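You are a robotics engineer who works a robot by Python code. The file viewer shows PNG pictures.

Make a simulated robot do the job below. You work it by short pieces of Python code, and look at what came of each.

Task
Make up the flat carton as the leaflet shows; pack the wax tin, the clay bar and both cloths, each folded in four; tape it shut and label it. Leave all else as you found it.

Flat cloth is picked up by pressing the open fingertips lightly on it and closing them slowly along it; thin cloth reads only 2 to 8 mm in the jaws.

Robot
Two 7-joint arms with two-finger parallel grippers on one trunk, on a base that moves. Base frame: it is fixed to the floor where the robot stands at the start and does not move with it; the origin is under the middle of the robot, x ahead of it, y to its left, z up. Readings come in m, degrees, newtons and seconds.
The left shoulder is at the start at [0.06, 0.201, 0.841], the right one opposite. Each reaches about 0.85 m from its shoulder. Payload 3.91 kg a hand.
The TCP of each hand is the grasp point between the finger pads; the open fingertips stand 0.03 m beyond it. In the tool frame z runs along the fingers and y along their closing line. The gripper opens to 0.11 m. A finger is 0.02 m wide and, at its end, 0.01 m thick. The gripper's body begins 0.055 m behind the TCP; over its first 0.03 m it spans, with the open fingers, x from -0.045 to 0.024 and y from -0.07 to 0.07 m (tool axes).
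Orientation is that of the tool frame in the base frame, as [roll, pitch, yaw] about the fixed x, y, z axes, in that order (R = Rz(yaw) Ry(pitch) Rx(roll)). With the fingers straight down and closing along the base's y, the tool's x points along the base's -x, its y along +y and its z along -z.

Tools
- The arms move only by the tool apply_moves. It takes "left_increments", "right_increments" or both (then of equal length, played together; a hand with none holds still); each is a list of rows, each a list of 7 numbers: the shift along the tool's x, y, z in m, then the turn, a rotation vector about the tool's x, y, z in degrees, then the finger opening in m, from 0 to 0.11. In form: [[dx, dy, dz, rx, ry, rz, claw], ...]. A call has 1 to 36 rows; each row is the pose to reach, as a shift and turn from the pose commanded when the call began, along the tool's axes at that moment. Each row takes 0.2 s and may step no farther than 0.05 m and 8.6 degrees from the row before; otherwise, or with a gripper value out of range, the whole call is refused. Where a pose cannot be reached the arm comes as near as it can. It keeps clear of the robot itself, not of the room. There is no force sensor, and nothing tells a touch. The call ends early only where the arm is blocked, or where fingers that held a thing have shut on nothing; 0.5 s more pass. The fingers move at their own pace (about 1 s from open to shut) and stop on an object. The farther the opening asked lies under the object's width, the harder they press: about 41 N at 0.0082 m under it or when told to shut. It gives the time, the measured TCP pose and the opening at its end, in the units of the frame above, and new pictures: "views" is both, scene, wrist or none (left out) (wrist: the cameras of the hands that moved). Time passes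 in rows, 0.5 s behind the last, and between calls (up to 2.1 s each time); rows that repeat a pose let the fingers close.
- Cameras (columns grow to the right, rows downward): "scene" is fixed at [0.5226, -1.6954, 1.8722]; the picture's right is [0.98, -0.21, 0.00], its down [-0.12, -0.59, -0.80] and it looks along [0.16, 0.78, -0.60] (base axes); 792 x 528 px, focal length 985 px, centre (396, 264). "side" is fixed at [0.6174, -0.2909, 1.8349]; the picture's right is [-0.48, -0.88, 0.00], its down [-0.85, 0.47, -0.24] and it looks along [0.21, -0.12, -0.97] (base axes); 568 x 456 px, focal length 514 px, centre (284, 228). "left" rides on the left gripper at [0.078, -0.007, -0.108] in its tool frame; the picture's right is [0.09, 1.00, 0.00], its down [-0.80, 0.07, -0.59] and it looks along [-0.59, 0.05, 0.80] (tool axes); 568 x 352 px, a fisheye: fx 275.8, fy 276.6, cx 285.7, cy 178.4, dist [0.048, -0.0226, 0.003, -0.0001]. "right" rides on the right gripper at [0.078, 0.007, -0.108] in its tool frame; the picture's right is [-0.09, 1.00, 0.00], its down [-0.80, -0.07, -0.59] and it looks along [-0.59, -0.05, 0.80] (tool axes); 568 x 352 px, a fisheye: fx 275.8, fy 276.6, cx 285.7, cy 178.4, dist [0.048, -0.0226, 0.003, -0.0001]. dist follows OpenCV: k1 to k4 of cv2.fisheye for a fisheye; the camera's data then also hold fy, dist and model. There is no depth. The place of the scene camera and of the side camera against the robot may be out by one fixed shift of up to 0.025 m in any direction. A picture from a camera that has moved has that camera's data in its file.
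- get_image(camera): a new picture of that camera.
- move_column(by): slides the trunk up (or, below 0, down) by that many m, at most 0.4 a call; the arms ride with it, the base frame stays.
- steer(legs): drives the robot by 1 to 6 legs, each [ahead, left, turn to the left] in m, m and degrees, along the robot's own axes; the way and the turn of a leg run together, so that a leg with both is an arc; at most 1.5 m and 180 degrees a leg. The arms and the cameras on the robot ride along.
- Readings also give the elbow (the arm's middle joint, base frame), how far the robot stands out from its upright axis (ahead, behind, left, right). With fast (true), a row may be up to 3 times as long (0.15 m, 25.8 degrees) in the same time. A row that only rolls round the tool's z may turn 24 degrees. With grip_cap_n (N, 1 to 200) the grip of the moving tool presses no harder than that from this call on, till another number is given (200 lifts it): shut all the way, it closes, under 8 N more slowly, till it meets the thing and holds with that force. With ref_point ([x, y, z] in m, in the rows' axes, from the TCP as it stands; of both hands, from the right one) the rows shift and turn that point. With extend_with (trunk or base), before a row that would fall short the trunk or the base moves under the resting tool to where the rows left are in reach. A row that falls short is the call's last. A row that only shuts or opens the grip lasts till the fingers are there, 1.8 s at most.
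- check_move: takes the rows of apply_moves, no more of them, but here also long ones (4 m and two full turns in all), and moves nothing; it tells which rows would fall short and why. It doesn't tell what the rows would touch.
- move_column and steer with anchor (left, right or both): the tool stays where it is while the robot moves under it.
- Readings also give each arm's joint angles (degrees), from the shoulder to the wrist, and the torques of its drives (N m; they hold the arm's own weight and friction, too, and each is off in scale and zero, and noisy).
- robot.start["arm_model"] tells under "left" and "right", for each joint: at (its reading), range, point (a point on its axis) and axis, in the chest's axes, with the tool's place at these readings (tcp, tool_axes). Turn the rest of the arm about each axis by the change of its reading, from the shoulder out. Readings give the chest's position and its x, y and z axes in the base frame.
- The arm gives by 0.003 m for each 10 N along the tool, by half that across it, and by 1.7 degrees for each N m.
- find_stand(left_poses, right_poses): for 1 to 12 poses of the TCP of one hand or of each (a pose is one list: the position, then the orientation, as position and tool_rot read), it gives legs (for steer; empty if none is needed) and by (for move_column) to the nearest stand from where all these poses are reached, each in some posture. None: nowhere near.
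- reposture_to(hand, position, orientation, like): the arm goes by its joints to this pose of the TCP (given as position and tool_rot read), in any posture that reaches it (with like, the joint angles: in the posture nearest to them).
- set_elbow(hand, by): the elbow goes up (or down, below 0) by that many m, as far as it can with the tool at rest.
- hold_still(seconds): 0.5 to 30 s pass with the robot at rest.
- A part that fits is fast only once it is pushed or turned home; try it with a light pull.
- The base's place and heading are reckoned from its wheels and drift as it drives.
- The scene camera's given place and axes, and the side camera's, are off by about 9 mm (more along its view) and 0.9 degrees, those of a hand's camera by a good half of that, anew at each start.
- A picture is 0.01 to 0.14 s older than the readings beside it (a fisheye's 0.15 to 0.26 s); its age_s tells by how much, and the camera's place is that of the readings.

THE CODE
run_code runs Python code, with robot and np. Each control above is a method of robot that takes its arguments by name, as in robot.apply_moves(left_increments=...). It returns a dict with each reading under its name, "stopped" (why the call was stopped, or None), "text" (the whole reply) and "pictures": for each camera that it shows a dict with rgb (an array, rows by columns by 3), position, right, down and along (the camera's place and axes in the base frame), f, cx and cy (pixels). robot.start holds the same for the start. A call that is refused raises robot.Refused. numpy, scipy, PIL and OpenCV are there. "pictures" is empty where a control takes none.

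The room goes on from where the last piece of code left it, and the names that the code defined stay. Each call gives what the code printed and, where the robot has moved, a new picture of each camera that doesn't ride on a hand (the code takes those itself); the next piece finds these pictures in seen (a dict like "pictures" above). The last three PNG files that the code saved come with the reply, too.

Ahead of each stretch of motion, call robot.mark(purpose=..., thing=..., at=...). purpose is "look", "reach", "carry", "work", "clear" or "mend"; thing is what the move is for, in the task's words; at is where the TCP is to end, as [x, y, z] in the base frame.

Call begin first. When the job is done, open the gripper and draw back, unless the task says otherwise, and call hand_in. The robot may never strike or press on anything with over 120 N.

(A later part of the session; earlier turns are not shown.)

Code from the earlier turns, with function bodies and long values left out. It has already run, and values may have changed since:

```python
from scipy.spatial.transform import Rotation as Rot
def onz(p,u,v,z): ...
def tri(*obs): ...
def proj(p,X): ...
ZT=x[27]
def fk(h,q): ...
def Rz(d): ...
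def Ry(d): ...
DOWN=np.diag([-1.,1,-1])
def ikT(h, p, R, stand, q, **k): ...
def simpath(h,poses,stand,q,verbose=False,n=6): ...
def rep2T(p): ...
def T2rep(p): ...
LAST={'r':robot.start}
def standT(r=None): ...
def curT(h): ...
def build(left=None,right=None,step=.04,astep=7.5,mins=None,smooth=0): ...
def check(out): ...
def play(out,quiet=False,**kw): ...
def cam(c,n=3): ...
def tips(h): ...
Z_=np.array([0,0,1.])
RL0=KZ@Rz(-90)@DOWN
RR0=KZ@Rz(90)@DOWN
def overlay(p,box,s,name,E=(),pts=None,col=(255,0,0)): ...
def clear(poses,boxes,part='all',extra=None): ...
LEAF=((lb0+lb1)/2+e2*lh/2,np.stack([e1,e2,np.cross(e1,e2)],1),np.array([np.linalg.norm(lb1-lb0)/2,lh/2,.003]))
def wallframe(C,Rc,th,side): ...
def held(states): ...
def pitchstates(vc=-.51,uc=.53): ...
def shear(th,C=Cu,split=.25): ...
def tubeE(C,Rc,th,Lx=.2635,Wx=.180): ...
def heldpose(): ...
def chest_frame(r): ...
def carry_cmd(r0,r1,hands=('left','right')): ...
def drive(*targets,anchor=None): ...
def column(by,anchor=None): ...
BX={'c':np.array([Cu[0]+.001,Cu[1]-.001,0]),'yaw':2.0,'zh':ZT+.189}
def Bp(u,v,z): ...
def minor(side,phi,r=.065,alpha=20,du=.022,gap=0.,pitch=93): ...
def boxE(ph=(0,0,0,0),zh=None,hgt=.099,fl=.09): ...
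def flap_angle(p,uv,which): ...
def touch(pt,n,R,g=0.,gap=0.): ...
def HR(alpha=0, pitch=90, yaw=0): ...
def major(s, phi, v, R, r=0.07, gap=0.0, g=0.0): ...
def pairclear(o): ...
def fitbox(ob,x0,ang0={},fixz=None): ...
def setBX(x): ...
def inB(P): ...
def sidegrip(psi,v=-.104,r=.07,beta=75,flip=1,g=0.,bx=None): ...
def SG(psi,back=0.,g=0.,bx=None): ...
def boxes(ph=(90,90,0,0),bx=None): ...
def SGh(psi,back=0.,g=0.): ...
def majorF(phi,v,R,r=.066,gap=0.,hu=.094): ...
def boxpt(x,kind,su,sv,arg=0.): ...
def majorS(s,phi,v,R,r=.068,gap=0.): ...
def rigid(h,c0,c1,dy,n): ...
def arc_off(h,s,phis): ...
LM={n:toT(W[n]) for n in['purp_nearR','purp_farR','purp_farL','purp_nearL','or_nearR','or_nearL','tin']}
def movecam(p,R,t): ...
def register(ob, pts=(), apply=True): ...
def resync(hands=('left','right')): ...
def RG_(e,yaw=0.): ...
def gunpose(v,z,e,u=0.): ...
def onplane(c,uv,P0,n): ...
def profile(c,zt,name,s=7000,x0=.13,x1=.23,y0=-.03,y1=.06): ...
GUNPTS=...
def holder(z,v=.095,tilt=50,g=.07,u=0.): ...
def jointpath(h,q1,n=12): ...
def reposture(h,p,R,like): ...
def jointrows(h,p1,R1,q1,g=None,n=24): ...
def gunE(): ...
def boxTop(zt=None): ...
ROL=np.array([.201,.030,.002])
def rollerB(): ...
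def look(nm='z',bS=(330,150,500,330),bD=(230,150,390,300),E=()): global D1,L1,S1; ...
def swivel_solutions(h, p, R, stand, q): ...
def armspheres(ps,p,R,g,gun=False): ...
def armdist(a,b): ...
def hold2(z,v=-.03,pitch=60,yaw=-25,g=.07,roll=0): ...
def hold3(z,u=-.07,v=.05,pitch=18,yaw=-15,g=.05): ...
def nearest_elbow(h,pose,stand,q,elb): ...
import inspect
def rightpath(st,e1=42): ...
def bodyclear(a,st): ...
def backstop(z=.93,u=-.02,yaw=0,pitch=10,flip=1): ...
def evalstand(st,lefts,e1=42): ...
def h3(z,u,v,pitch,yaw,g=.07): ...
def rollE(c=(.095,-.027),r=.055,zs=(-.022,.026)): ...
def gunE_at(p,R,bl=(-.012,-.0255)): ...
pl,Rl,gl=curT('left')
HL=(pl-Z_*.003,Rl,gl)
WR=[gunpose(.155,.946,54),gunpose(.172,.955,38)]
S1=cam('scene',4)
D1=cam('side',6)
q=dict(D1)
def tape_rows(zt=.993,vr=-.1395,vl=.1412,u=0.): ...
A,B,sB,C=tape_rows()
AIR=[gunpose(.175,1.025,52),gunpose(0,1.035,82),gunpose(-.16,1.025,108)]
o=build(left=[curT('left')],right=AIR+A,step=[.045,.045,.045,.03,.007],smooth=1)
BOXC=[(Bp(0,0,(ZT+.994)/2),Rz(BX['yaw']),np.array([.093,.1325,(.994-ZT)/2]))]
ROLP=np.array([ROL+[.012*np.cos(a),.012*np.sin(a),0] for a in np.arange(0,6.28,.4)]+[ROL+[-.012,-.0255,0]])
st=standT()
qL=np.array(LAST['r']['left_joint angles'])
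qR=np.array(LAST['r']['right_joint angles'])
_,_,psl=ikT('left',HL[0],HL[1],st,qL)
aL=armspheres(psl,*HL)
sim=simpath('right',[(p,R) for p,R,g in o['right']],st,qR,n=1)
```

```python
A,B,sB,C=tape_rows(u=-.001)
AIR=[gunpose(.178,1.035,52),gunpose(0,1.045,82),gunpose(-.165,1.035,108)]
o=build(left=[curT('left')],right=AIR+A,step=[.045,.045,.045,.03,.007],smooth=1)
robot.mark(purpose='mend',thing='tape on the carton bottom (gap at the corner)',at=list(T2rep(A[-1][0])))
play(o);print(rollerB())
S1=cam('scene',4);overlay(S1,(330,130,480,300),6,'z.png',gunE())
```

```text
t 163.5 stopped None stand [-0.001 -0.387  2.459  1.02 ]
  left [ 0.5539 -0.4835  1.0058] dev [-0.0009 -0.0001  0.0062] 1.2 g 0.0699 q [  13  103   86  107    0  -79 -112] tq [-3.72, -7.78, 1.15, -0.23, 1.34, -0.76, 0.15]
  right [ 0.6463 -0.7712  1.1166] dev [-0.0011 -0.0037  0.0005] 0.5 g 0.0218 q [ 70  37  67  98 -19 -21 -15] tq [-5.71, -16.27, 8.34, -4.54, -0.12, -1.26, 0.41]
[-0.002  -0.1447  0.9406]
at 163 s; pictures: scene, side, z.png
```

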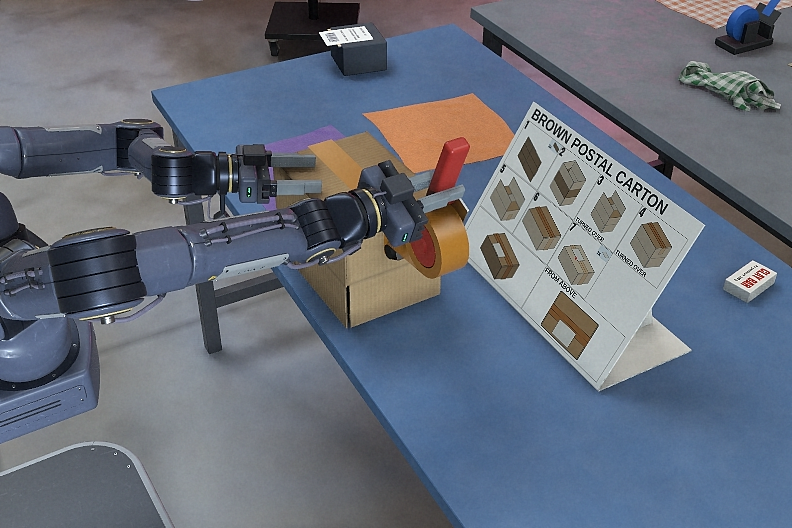

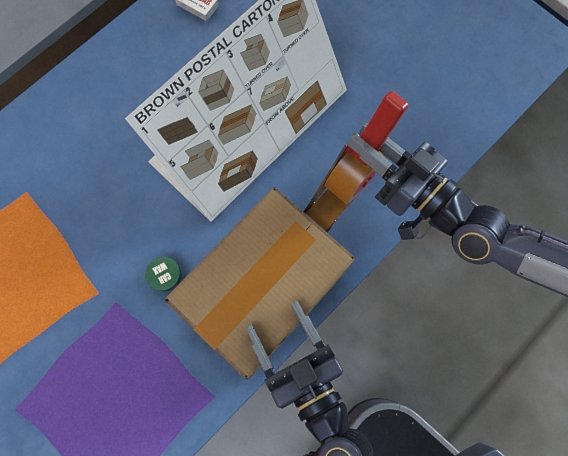

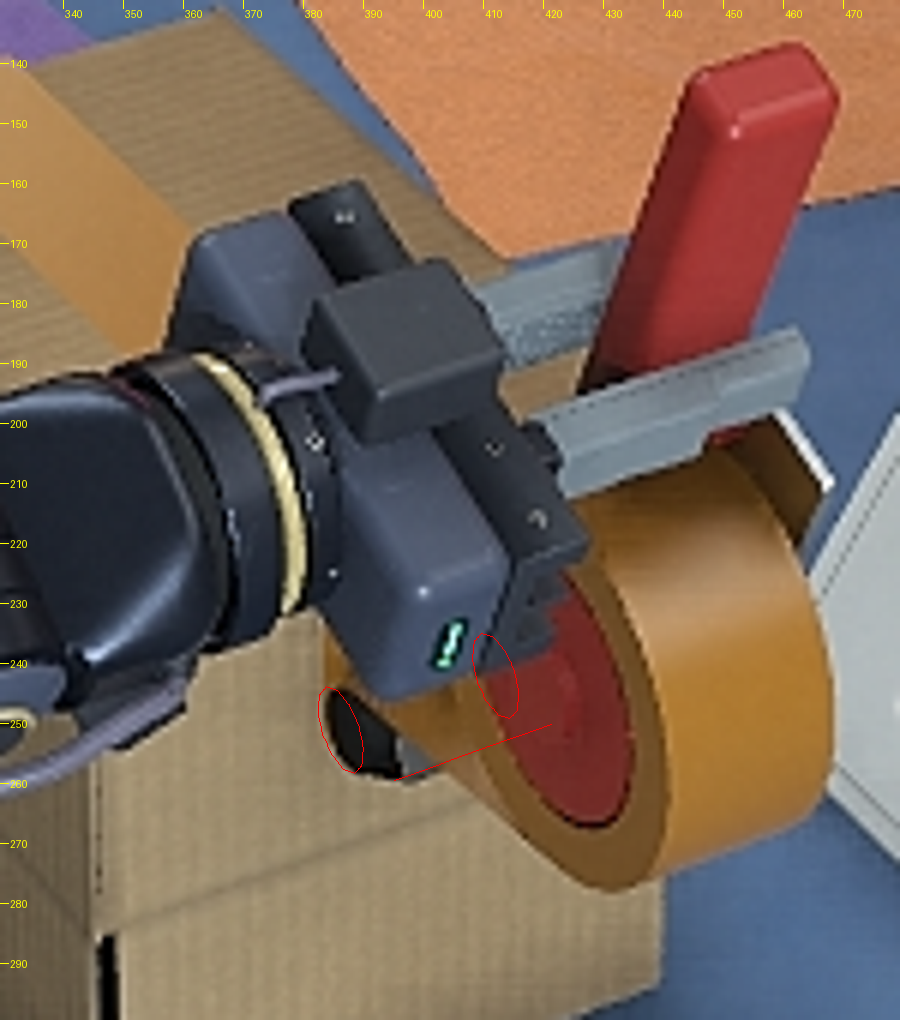

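```python
A,B,sB,C=tape_rows(u=-.001,vr=-.1403)
o=build(left=[curT('left')],right=B,step=sB,astep=5)
r=check(build(left=[curT('left')],right=B+C))
assert 'every row' in r['text']
robot.mark(purpose='mend',thing='tape on the carton bottom (gap at the corner)',at=list(T2rep(B[-1][0])))
print(len(o['right']))
k=[i for i,x in enumerate(o['right']) if np.allclose(x[0],B[6][0])][0]+1
play({h:v[:k] for h,v in o.items()});print(rollerB())
play({h:v[k:] for h,v in o.items()});print(rollerB(),rep2T(np.array(LAST['r']['left_elbow'])),rep2T(np.array(LAST['r']['right_elbow'])))
S1=cam('scene',4);D1=cam('side',4)
overlay(D1,(130,170,370,410),4,'z2.png',[]);overlay(S1,(250,80,460,290),5,'z.png',[])
```

```text
27 rows: every row is in reach
55
t 170.6 stopped None stand [-0.001 -0.387  2.459  1.02 ]
  left [ 0.5538 -0.4822  1.0058] dev [-0.001   0.0011  0.0062] 1.1 g 0.0699 q [  13  103   86  107    0  -79 -112] tq [-3.79, -8.17, 1.48, -0.18, 1.23, -0.52, 0.15]
  right [ 0.6264 -0.3885  1.1905] dev [-0.0024 -0.001   0.0033] 1.0 g 0.0218 q [-10  34  30  96  42 -56 -98] tq [-2.93, -10.04, 3.02, -5.25, 0.06, 0.14, 0.58]
[-0.0036  0.0558  1.0041]
t 175.2 stopped None stand [-0.001 -0.387  2.459  1.02 ]
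  left [ 0.5538 -0.4818  1.0058] dev [-0.001   0.0016  0.0062] 1.2 g 0.0699 q [  13  103   86  107    0  -79 -112] tq [-3.63, -8.05, 1.42, -0.23, 1.22, -0.67, 0.18]
  right [ 0.6204 -0.2549  1.0981] dev [-0.002   0.      0.0003] 1.0 g 0.0218 q [ -26   56   24   86   40  -70 -108] tq [-4.26, -19.82, 3.41, -6.97, -1.64, -1.2, -0.59]
[-0.0028  0.1441  0.9391] [ 0.3711 -0.1295  0.924 ] [ 0.3176 -0.5268  1.242 ]
at 175 s; pictures: scene, side, z2.png, z.png
```

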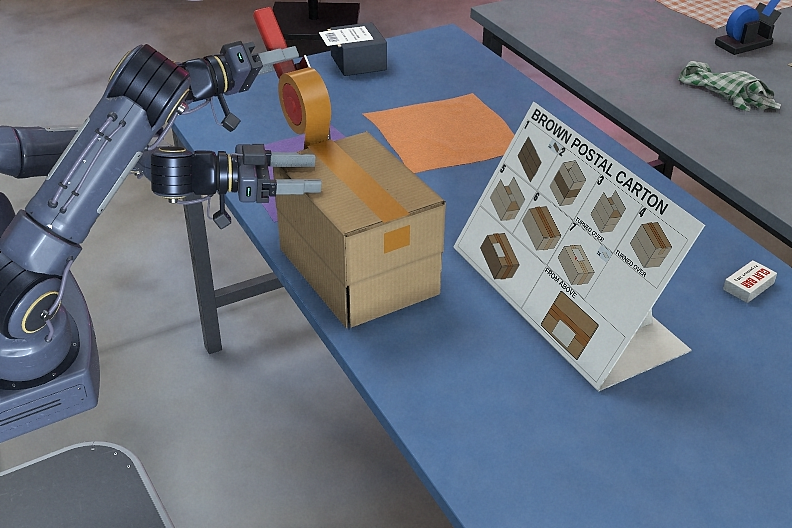

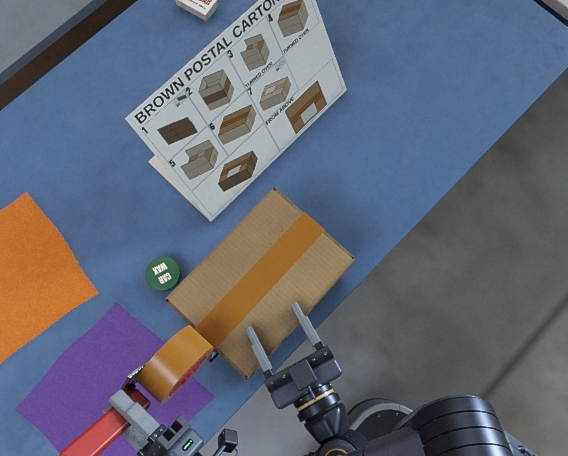

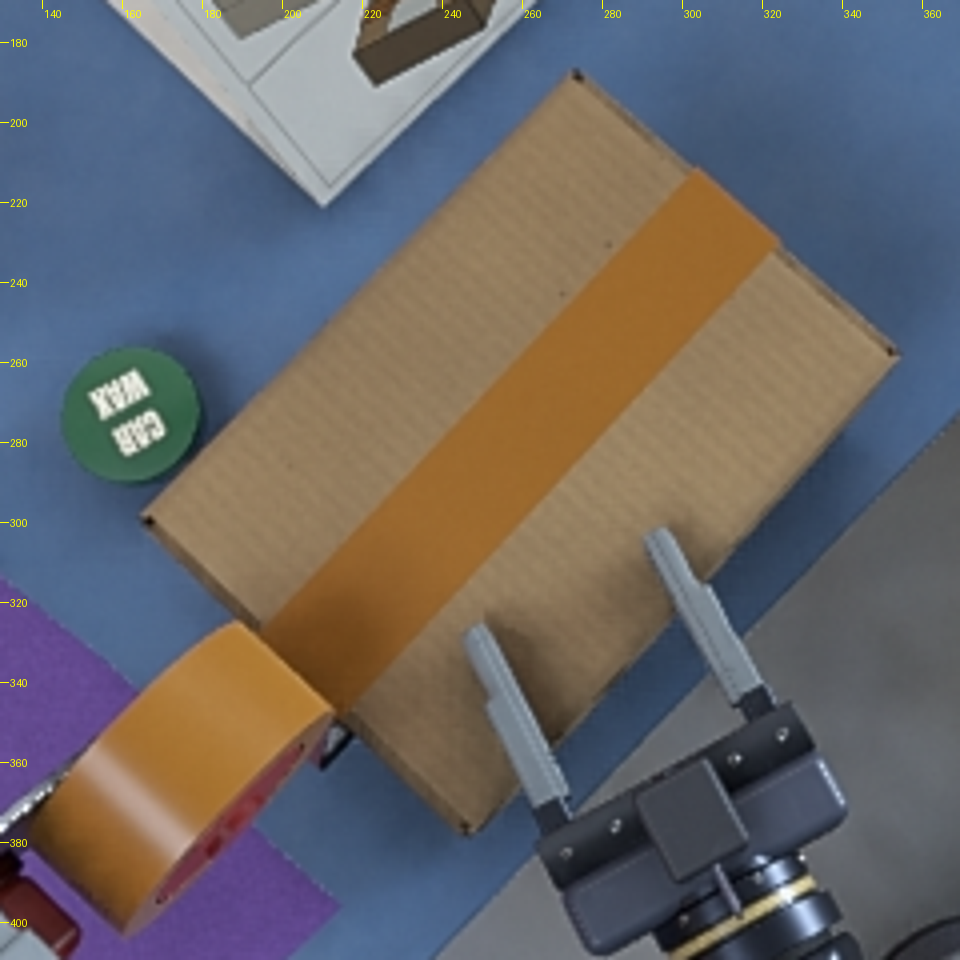

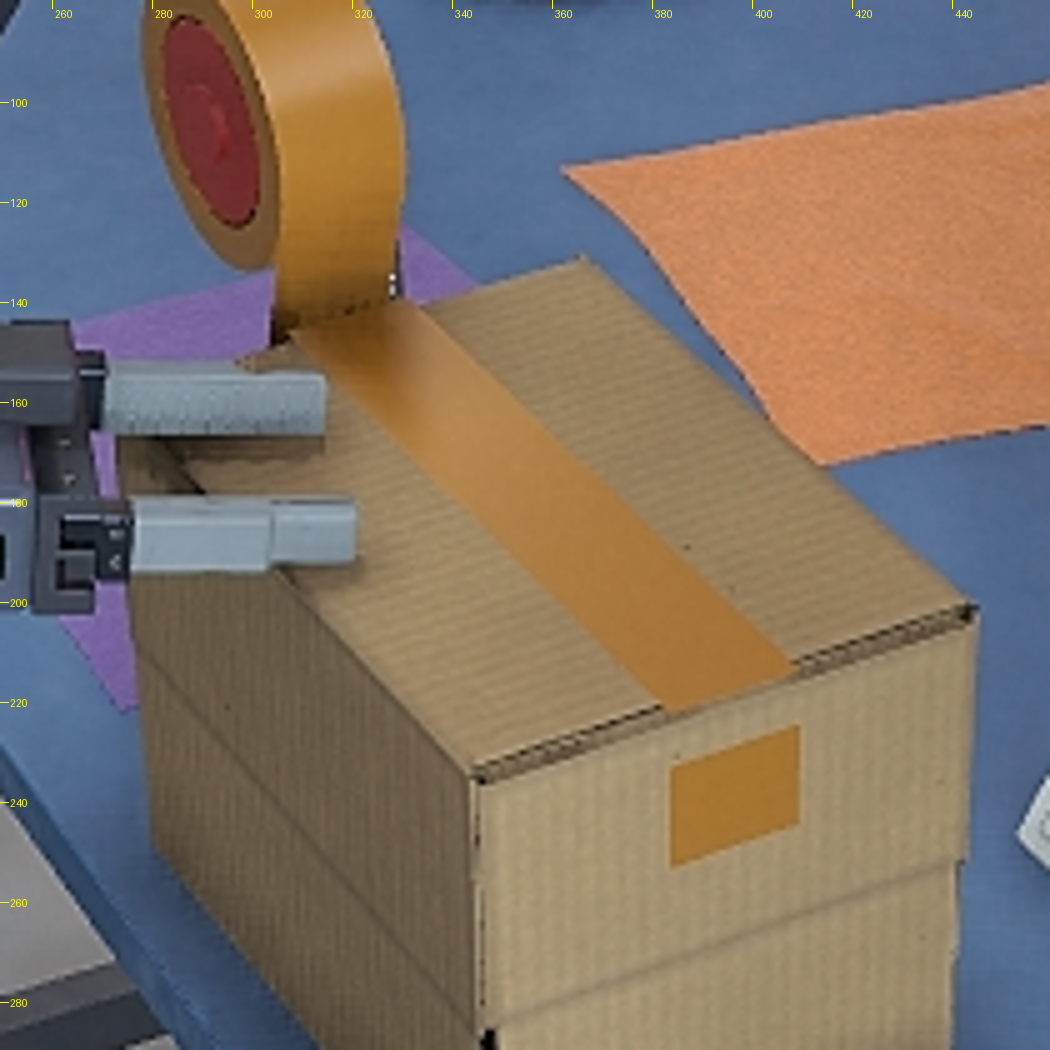

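```python
u_=-.001
WR=[gunpose(.1435,.940,53.5,u_),gunpose(.1445,.946,58,u_)]
robot.mark(purpose='work',thing='cut the tape',at=list(T2rep(WR[-1][0])))
play(build(left=[curT('left')],right=WR,step=.004,astep=[3.5,1.5]));print(rollerB())
WR=[gunpose(.156,.948,54,u_),gunpose(.175,.965,42,u_)]
robot.mark(purpose='clear',thing='tape gun',at=list(T2rep(WR[-1][0])))
play(build(left=[curT('left')],right=WR,astep=6));print(rollerB())
D1=cam('side',4);overlay(D1,(130,170,370,410),4,'z2.png',boxTop())
```

```text
t 178.7 stopped None stand [-0.001 -0.387  2.459  1.02 ]
  left [ 0.5539 -0.4819  1.0058] dev [-0.0009  0.0014  0.0062] 1.2 g 0.0699 q [  13  103   86  107    0  -79 -112] tq [-3.71, -7.97, 1.35, -0.47, 1.26, -0.71, 0.19]
  right [ 0.6232 -0.2999  1.1324] dev [-0.0013 -0.0001  0.    ] 1.3 g 0.0218 q [-19  49  29  90  40 -68 -95] tq [-4.76, -19.0, 3.37, -7.38, -1.82, -1.24, -0.77]
[-0.0026  0.1488  0.9443]
t 179.8 stopped None stand [-0.001 -0.387  2.459  1.019]
  left [ 0.5538 -0.4821  1.0058] dev [-0.001   0.0012  0.0062] 1.2 g 0.0699 q [  13  103   86  107    0  -79 -112] tq [-3.64, -8.0, 1.29, -0.28, 1.28, -0.67, 0.2]
  right [ 0.619  -0.2217  1.1217] dev [-0.0017 -0.0005 -0.0001] 0.3 g 0.0218 q [ -30   58   25   78   43  -69 -115] tq [-5.07, -20.2, 4.02, -7.22, -1.7, -0.66, -0.35]
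[-0.0022  0.1751  0.9645]
at 180 s; pictures: scene, side, z2.png
```

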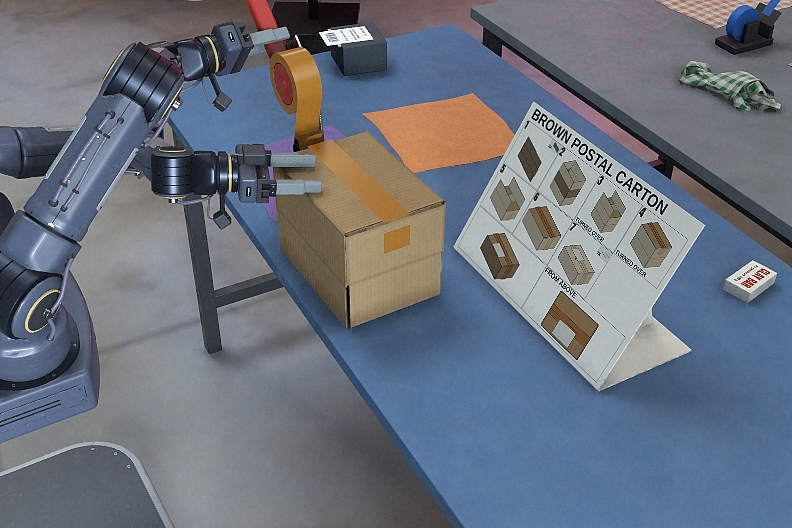

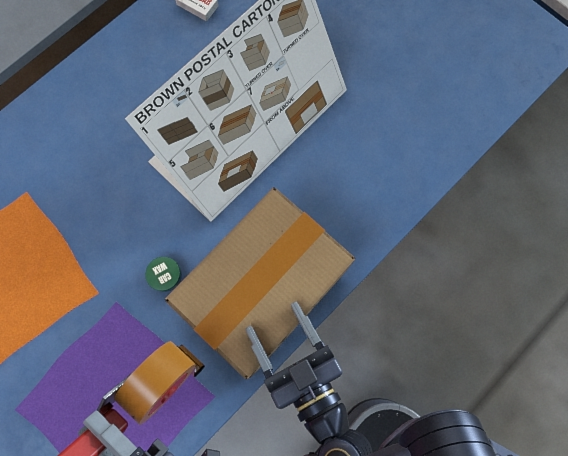

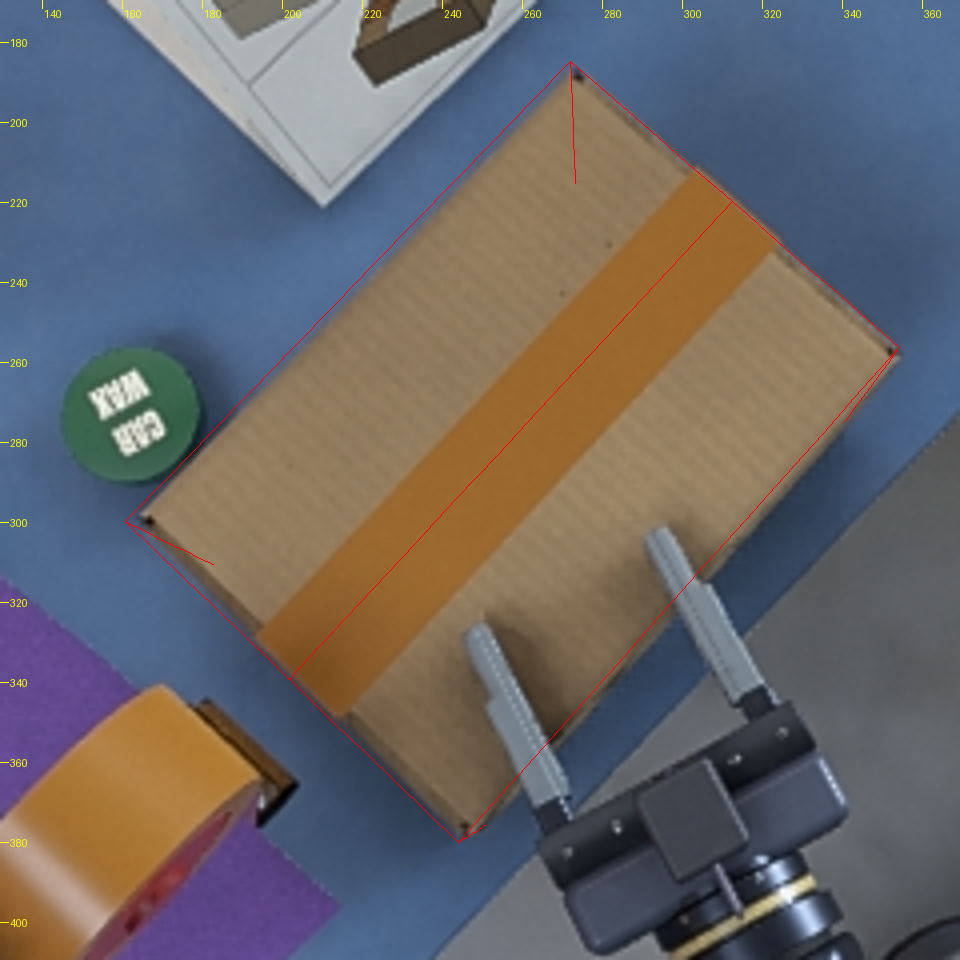

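```python
print('table end',onz(D1,[535,0],ZT),onz(D1,[567,24],ZT))
RL0=np.array([[0,1,0],[0,0,-1],[-1,0,0.]]);RR0=np.array([[0,-1,0],[0,0,1],[-1,0,0.]])
print(np.linalg.det(RL0),np.linalg.det(RR0))
def flippose(c,yaw,th,z,gap,g=.08,al=8.):
    out=[]
    a=al*np.cos(np.radians(th))
    for s,R0 in((1,RL0),(-1,RR0)):
        R=Rz(yaw)@Ry(th)@R0@Ry(a)
        tip=np.array([c[0],c[1],z])+Rz(yaw)@np.array([0,s*(.1328+gap+.01*abs(np.sin(np.radians(a)))),0])
        out.append((tip-R[:,2]*.03,R,g))
    return out
for th in(0,180):
    L_,R_=flippose(BX['c'],2.8,th,.922,0);print(th,L_[1][:,2].round(2),L_[1][:,0].round(2),R_[1][:,2].round(2))
for st in[(.08,-.56,2.5,1.02),(.14,-.56,2.5,1.02),(.2,-.56,2.5,1.02),(.14,-.56,2.5,1.10)]:
  for sg in(1,-1):
    seq=[flippose(BX['c']+(np.array([.635,-.60,0])-BX['c'])*t/180,2.8,sg*t,z,0) for t,z in((0,.922),(20,.97),(60,.99),(90,.99),(120,.96),(160,.91),(180,.87))]
    for i,(h,q0) in enumerate((('left',[10,60,30,80,10,70,-90.]),('right',[10,60,30,80,-10,70,90.]))):
        p,R,g=seq[0][i];q,e_,ps=ikT(h,p,R,st,np.array(q0),null=3.)
        s_=simpath(h,[x[i][:2] for x in seq[1:]],st,q,n=3)
        print(st,sg,h,q.round(0),ps[3].round(2),'err %.3f mar %.0f'%(max(e_,max(x[0] for x in s_)),min(x[1] for x in s_)),s_[-1][2].round(0),s_[-1][3].round(2))
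```

```text
Traceback (most recent call last):
  File "code104", line 1, in <module>
    print('table end',onz(D1,[535,0],ZT),onz(D1,[567,24],ZT))
                      ~~~^^^^^^^^^^^^^^^
TypeError: onz() missing 1 required positional argument: 'z'
at 180 s; pictures: none, as the robot has not moved
```

```python
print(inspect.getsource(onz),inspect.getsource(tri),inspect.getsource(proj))
print('table end',onz(D1,535,0,ZT),onz(D1,567,24,ZT))
RL0=np.array([[0,1,0],[0,0,-1],[-1,0,0.]]);RR0=np.array([[0,-1,0],[0,0,1],[-1,0,0.]])
print(np.linalg.det(RL0),np.linalg.det(RR0))
def flippose(c,yaw,th,z,gap,g=.08,al=8.):
    out=[]
    a=al*np.cos(np.radians(th))
    for s,R0 in((1,RL0),(-1,RR0)):
        R=Rz(yaw)@Ry(th)@R0@Ry(a)
        tip=np.array([c[0],c[1],z])+Rz(yaw)@np.array([0,s*(.1328+gap+.01*abs(np.sin(np.radians(a)))),0])
        out.append((tip-R[:,2]*.03,R,g))
    return out
for th in(0,180):
    L_,R_=flippose(BX['c'],2.8,th,.922,0);print(th,L_[1][:,2].round(2),L_[1][:,0].round(2),R_[1][:,2].round(2))
for st in[(.08,-.56,2.5,1.02),(.14,-.56,2.5,1.02),(.2,-.56,2.5,1.02),(.14,-.56,2.5,1.10)]:
  for sg in(1,-1):
    seq=[flippose(BX['c']+(np.array([.635,-.60,0])-BX['c'])*t/180,2.8,sg*t,z,0) for t,z in((0,.922),(20,.97),(60,.99),(90,.99),(120,.96),(160,.91),(180,.87))]
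    for i,(h,q0) in enumerate((('left',[10,60,30,80,10,70,-90.]),('right',[10,60,30,80,-10,70,90.]))):
        p,R,g=seq[0][i];q,e_,ps=ikT(h,p,R,st,np.array(q0),null=3.)
        s_=simpath(h,[x[i][:2] for x in seq[1:]],st,q,n=3)
        print(st,sg,h,q.round(0),ps[3].round(2),'err %.3f mar %.0f'%(max(e_,max(x[0] for x in s_)),min(x[1] for x in s_)),s_[-1][2].round(0),s_[-1][3].round(2))
```

```text
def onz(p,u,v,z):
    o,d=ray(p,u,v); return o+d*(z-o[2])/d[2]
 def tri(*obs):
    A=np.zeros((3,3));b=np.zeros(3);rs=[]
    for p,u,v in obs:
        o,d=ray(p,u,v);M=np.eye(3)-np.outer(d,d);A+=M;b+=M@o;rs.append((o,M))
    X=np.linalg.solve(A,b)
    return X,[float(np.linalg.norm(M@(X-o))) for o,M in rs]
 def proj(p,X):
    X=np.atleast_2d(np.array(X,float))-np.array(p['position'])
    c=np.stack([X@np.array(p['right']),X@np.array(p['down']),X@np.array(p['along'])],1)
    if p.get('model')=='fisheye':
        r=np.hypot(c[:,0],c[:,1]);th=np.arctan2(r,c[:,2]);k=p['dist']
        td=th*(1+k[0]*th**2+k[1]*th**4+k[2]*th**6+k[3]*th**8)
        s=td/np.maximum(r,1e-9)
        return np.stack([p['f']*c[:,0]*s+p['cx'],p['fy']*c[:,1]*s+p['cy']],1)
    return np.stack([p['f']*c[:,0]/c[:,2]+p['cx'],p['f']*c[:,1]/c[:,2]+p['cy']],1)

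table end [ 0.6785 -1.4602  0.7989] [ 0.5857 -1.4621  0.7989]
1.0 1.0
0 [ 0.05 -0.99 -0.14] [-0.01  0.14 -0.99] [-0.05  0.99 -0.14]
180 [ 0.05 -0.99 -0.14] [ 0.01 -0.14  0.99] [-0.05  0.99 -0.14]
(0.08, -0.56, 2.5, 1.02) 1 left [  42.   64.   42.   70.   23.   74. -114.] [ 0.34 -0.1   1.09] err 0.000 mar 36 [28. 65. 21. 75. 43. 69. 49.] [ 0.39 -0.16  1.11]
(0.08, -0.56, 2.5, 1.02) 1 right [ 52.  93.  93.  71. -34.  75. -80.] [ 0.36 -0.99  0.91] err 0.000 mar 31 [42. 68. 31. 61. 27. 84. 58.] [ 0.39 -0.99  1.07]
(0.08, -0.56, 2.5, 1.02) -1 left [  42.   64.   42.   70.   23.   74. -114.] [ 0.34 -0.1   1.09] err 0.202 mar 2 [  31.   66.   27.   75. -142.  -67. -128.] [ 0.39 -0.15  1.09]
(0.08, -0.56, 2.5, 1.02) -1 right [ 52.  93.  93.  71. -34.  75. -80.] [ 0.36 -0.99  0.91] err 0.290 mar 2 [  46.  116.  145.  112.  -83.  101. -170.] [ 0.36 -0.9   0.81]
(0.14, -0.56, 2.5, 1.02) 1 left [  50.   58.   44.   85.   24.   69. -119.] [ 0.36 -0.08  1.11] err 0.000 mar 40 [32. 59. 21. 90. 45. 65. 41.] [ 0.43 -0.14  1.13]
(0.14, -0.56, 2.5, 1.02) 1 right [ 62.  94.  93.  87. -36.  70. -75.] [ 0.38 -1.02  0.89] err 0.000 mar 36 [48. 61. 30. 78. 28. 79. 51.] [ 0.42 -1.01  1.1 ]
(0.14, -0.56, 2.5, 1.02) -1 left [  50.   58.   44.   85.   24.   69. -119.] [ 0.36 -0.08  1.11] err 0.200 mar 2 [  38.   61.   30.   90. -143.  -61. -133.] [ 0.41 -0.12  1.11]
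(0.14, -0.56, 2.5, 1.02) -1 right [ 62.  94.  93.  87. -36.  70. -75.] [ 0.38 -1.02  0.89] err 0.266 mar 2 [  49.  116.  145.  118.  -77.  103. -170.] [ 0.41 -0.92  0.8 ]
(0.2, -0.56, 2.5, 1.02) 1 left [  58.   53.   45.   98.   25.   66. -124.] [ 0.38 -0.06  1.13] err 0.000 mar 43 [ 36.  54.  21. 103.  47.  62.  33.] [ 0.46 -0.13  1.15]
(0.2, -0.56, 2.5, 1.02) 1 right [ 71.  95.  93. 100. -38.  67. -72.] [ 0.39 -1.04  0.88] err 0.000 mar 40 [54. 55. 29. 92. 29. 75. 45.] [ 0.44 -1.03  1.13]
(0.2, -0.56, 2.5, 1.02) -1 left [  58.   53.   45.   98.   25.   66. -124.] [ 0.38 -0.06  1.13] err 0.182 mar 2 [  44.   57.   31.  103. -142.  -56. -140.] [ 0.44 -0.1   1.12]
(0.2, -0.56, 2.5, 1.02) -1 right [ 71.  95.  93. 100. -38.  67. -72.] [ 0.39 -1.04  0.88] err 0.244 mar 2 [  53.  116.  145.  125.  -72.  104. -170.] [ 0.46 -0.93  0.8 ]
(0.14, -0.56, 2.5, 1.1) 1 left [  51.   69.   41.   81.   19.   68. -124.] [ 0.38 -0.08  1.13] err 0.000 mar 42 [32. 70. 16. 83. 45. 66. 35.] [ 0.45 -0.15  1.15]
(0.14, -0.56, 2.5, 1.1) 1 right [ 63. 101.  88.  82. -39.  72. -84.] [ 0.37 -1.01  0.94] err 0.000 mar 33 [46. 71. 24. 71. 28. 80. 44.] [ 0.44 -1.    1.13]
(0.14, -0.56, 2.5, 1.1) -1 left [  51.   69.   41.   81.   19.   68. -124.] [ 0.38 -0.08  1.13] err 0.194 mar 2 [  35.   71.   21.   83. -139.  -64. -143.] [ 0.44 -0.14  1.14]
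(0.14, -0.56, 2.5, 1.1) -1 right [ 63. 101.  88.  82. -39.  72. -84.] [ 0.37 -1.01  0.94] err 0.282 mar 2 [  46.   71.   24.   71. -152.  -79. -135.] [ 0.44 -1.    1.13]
at 180 s; pictures: none, as the robot has not moved
```

```python
ST_F=(.12,-.56,2.5);st=standT();sh=np.array([ST_F[0]-st[0],ST_F[1]-st[1],0])
RGT=Rz(-8)@Rz(90)@DOWN;GT=np.array([.635,-1.17,.832])
from scipy.spatial.transform import Slerp
def mixR(A,B,t): return Slerp([0,1],Rot.from_matrix([A,B]))(t).as_matrix()
pR,RR,_=curT('right')
WR=[(pR+[-.005,-.015,.075],mixR(RR,RGT,.1),0),(np.array([.59,-.48,1.2]),mixR(RR,RGT,.45),0),(np.array([.55,-.78,1.1]),mixR(RR,RGT,.85),0),(GT-sh+Z_*.12,RGT,0)]
FL,FR=flippose(BX['c'],2.8,0,.922,.05)
WL=[h3(1.003,-.055,.025,8,-20),h3(1.01,-.06,.05,9,-30),h3(1.015,-.09,.19,12,-65),(FL[0]-sh+Z_*.03,FL[1],.08)]
o=build(left=WL,right=WR,step=.045,smooth=2);print(len(o['left']))
def simboth(o,st,gun=True):
    Q={h:np.array(LAST['r'][h+'_joint angles']) for h in('left','right')};S={}
    for h in o:
        s_=simpath(h,[(p,R) for p,R,g in o[h]],st,Q[h],n=1);S[h]=s_
        print(h,'err %.4f mar %.0f'%(max(x[0] for x in s_),min(x[1] for x in s_)),[x[2].round(0).tolist() for x in s_[::max(1,len(s_)//4)]],s_[-1][2].round(0))
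    if len(o)==2:
        print('arms',[float(round(armdist(armspheres(ikT('left',*a[:2],st,sa[2])[2],*a),armspheres(ikT('right',*b[:2],st,sb[2])[2],b[0],b[1],.022 if gun else b[2],gun)),3)) for a,b,sa,sb in zip(o['left'],o['right'],S['left'],S['right'])])
    return S
S_=simboth(o,st)
GALL=np.vstack([GUNPTS,ROLP])
print('gun-box',clear(o['right'],BOXC,extra=GALL));print('left-box',clear(o['left'],BOXC))
check(o)
```

```text
22
left err 0.0001 mar 24 [[10.0, 94.0, 80.0, 105.0, 6.0, -78.0, -104.0], [8.0, 69.0, 61.0, 108.0, 18.0, -63.0, -81.0], [24.0, 54.0, 58.0, 114.0, 7.0, -31.0, -69.0], [51.0, 61.0, 75.0, 106.0, -11.0, 15.0, -68.0], [62.0, 72.0, 77.0, 83.0, -8.0, 66.0, -90.0]] [ 61.  73.  75.  76.  -7.  76. -93.]
right err 0.5012 mar 2 [[-30.0, 52.0, 25.0, 77.0, 53.0, -62.0, -123.0], [4.0, 32.0, 54.0, 86.0, 90.0, -55.0, -170.0], [65.0, 44.0, 107.0, 96.0, 86.0, -74.0, -170.0], [93.0, 47.0, 108.0, 99.0, 87.0, -74.0, -170.0], [19.0, 48.0, -52.0, 42.0, 26.0, 85.0, -131.0]] [  27.   52.  -48.   33.   24.   87. -132.]
arms [0.065, 0.077, 0.049, 0.029, 0.045, 0.043, 0.067, 0.084, 0.106, 0.121, 0.142, 0.151, 0.177, 0.216, 0.263, 0.273, 0.273, 0.273, 0.273, 0.273, 0.273, 0.273]
gun-box [0.019 0.028 0.045 0.054 0.062 0.071 0.081 0.085 0.084 0.094 0.097 0.1   0.102 0.102 0.104 0.091 0.085 0.098 0.127 0.163 0.2   0.237]
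left-box [-0.     0.006  0.01   0.011  0.012  0.014  0.015  0.016  0.017  0.017  0.018  0.02   0.023  0.027  0.038  0.057  0.082  0.109  0.14   0.172  0.202
  0.229]
22 rows: right hand would fall short: row 7, 8, 9, 10, 11, 12, 13, 14, 15, 16, 17, 18, 19, 20, 21, 22 (row 7: joint 7 at its end (1 is at the shoulder); short by 0.037 m and 5.0 degrees; another posture of the arm reaches the last pose; with extend_with the robot looks for a place from which the rows are in reach)
at 180 s; pictures: scene, side
```

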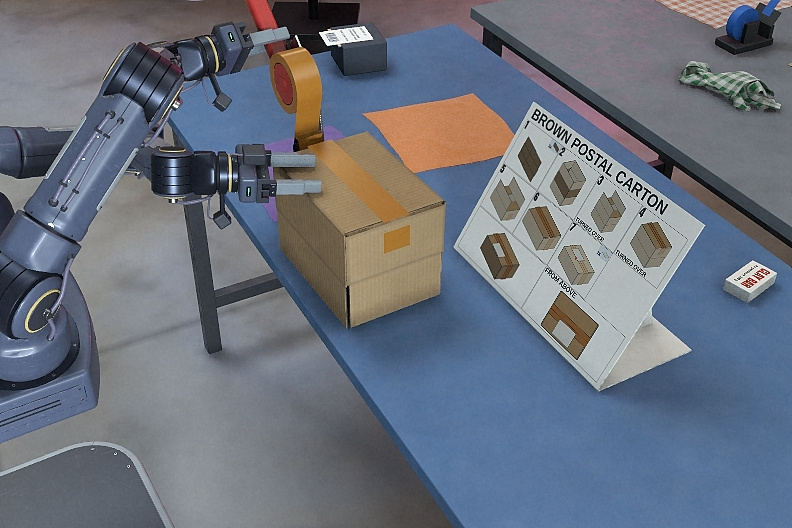

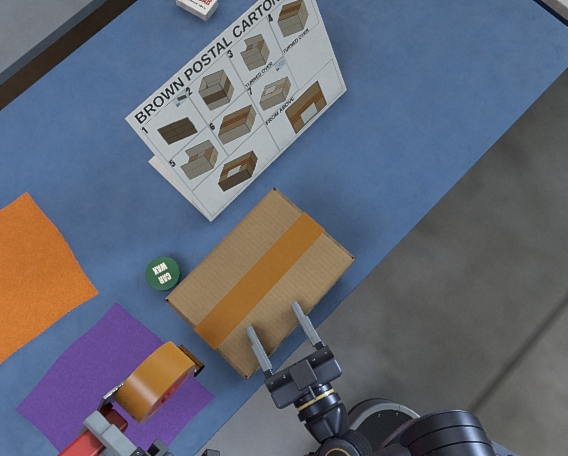

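```python
def jpath(h,way,st=None,start=None,step=.042,astep=7.5,sm=3):
    """way: list of (p,R,g,qguess); smooth joint-space path through them, as Cartesian rows"""
    st=st or standT();Rc=Rz(st[2]);c=np.array([st[0],st[1],st[3]])
    p0,R0,g0=curT(h) if start is None else start[:3];q=np.array(LAST['r'][h+'_joint angles'] if start is None else start[3],float)
    Q=[ikT(h,p0,R0,st,q)[0]];G=[g0]
    for p,R,g,qg in way:
        q,e_,ps=ikT(h,np.array(p,float),R,st,Q[-1] if qg is None else np.array(qg,float),null=3. if qg is None else 0.,it=80)
        if e_>1e-3: print('  ik err',e_,q.round(0))
        Q.append(q);G.append(g)
    X=np.c_[np.array(Q),G];D=np.vstack([np.linspace(X[i],X[i+1],30,endpoint=False) for i in range(len(X)-1)]+[X[-1:]])
    for _ in range(sm*12): D[1:-1]=(D[:-2]+D[1:-1]+D[2:])/3
    F=[fk(h,d[:7]) for d in D];P=np.array([Rc@f[0]+c for f in F]);RS=[Rc@f[1] for f in F]
    cost=np.r_[0,np.cumsum([max(np.linalg.norm(P[i+1]-P[i])/step,np.degrees(Rot.from_matrix(RS[i+1]@RS[i].T).magnitude())/astep) for i in range(len(P)-1)])]
    n=int(np.ceil(cost[-1]));out=[]
    for s in np.linspace(0,cost[-1],n+1)[1:]:
        d=np.array([np.interp(s,cost,D[:,k]) for k in range(8)]);f=fk(h,d[:7]);out.append((Rc@f[0]+c,Rc@f[1],d[7]))
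    out[-1]=(np.array(way[-1][0],float),way[-1][1],way[-1][2])
    print(h,n,'rows',[q.round(0).tolist() for q in Q]);return out
def pad(o,lead={}):
    o={h:[curT(h)]*lead.get(h,0)+list(v) for h,v in o.items()};n=max(len(v) for v in o.values())
    return {h:v+[v[-1]]*(n-len(v)) for h,v in o.items()}
qf,e_,ps=ikT('right',GT-sh+Z_*.12,RGT,st,np.array([50,45,10,60,0,70,-130.]),null=3.);print(qf.round(0),e_,ps[3])
oR=jpath('right',[(*gunpose(.18,1.04,50),None),(*gunpose(-.13,1.07,62),[10,30,20,100,10,-40,-80]),(GT-sh+Z_*.12,RGT,0,qf)])
oL=build(left=WL,step=.04,mins=[3,2,1,1],smooth=1)['left']
oL=oL[:3]+[oL[2]]*4+oL[3:]
o=pad({'left':oL,'right':oR})
S_=simboth(o,st)
print('gun-box',clear(o['right'],BOXC,extra=GALL));print('gun-leaf',clear(o['right'],LEAF if isinstance(LEAF,list) else [LEAF],extra=GALL).min(),'gun z',min((p+GALL@R.T)[:,2].min() for p,R,g in o['right']));print('left-box',clear(o['left'],BOXC))
check(o)
```

```text
[  40.   48.    0.   33.  -15.   86. -120.] 3.79807534265975e-05 [ 0.2688 -0.8051  1.1772]
right 25 rows [[-29.0, 58.0, 25.0, 77.0, 43.0, -68.0, -115.0], [-30.0, 50.0, 27.0, 73.0, 51.0, -63.0, -119.0], [7.0, 13.0, 19.0, 95.0, 33.0, -21.0, -83.0], [40.0, 48.0, 0.0, 33.0, -15.0, 86.0, -120.0]]
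left err 0.0001 mar 23 [[10.0, 95.0, 80.0, 105.0, 6.0, -78.0, -103.0], [1.0, 69.0, 57.0, 105.0, 19.0, -70.0, -76.0], [43.0, 56.0, 69.0, 110.0, -9.0, -0.0, -64.0], [61.0, 74.0, 76.0, 76.0, -8.0, 76.0, -93.0], [60.0, 70.0, 70.0, 76.0, -1.0, 75.0, -98.0]] [ 60.  70.  70.  76.  -1.  75. -98.]
right err 0.0000 mar 28 [[-30.0, 54.0, 24.0, 75.0, 48.0, -65.0, -116.0], [-15.0, 29.0, 15.0, 85.0, 42.0, -38.0, -96.0], [17.0, 22.0, 18.0, 80.0, 9.0, 4.0, -81.0], [35.0, 37.0, 22.0, 55.0, -11.0, 48.0, -101.0], [44.0, 48.0, 13.0, 33.0, -26.0, 87.0, -117.0]] [  44.   48.   13.   33.  -26.   87. -117.]
arms [0.06, 0.071, 0.07, 0.076, 0.085, 0.083, 0.089, 0.096, 0.125, 0.151, 0.181, 0.219, 0.26, 0.273, 0.273, 0.273, 0.273, 0.273, 0.273, 0.273, 0.273, 0.273, 0.273, 0.273, 0.273]
gun-box [0.033 0.043 0.045 0.053 0.062 0.068 0.073 0.074 0.073 0.067 0.062 0.083 0.117 0.121 0.13  0.125 0.12  0.1   0.096 0.111 0.136 0.163 0.188 0.212
 0.237]
gun-leaf 0.197 gun z 0.9189999999999999
left-box [-0.003  0.003  0.008  0.008  0.008  0.008  0.008  0.012  0.015  0.017  0.018  0.022  0.03   0.055  0.087  0.121  0.159  0.197  0.229  0.229  0.229
  0.229  0.229  0.229  0.229]
25 rows: every row is in reach
at 180 s; pictures: scene, side
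```

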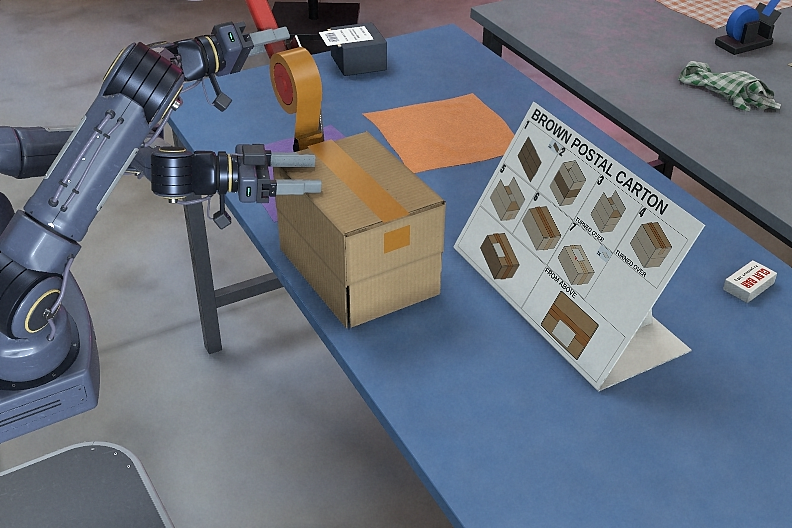

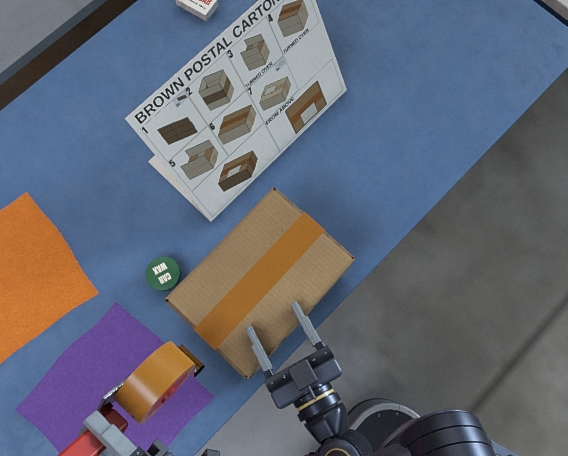

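```python
robot.mark(purpose='carry',thing='tape gun (set aside on the table)',at=list(T2rep(GT)))
play(o)
drive(ST_F[:3]);resync()
S1=cam('scene',4);D1=cam('side',4);L1=cam('left',3);R1=cam('right',2)
overlay(L1,(0,0,568,352),2,'z.png',boxTop(),pts=[LM[k] for k in LM])
overlay(D1,(100,0,568,456),2,'z2.png',gunE(),pts=np.vstack([tips('left'),tips('right')]))
overlay(S1,(100,0,792,528),1.6,'z3.png',gunE(),pts=np.vstack([tips('left'),tips('right')]))
print({k:np.round(v,3) for k,v in LM.items()})
```

```text
t 186.1 stopped None stand [-0.001 -0.387  2.459  1.02 ]
  left [ 0.5059 -0.1381  0.9567] dev [-0.0013  0.0003  0.0005] 0.1 g 0.0809 q [  47   53   34   77   31   82 -120] tq [-5.19, -15.16, 4.18, -3.55, 0.9, 0.48, 0.15]
  right [ 0.5129 -0.9981  0.9521] dev [-0.0012 -0.0011  0.0001] 0.3 g 0.0218 q [  34   47  -19   36    0   84 -125] tq [-5.08, -21.72, -0.55, -8.97, -0.36, -0.24, -0.01]
t 188.0 stopped None stand [ 0.119 -0.562  2.059  1.02 ]
  left [ 0.6266 -0.315   0.9566] dev [-0.0018  0.0015  0.0004] 0.1 g 0.0809 q [  47   53   34   77   31   82 -120] tq [-5.33, -15.49, 4.27, -3.53, 0.88, 0.49, 0.13]
  right [ 0.6289 -1.1752  0.9513] dev [-0.0007  0.     -0.0007] 0.3 g 0.0218 q [  34   47  -19   36    0   84 -125] tq [-4.93, -22.19, -0.04, -8.96, -0.19, -0.15, -0.02]
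{'purp_nearR': array([ 0.563, -0.316,  0.801]), 'purp_farR': array([ 0.833, -0.303,  0.801]), 'purp_farL': array([ 0.816, -0.034,  0.801]), 'purp_nearL': array([ 0.545, -0.047,  0.801]), 'or_nearR': array([ 0.871, -0.293,  0.801]), 'or_nearL': array([ 0.898, -0.022,  0.801]), 'tin': array([ 0.804, -0.409,  0.825]), 'or_farR': array([ 1.142, -0.321,  0.801]), 'or_farL': array([ 1.169, -0.052,  0.801]), 'tab_nearL': array([0.512, 0.3  , 0.799]), 'tab_farL': array([1.328, 0.304, 0.799])}
at 188 s; pictures: scene, side, z.png, z2.png, z3.png
```

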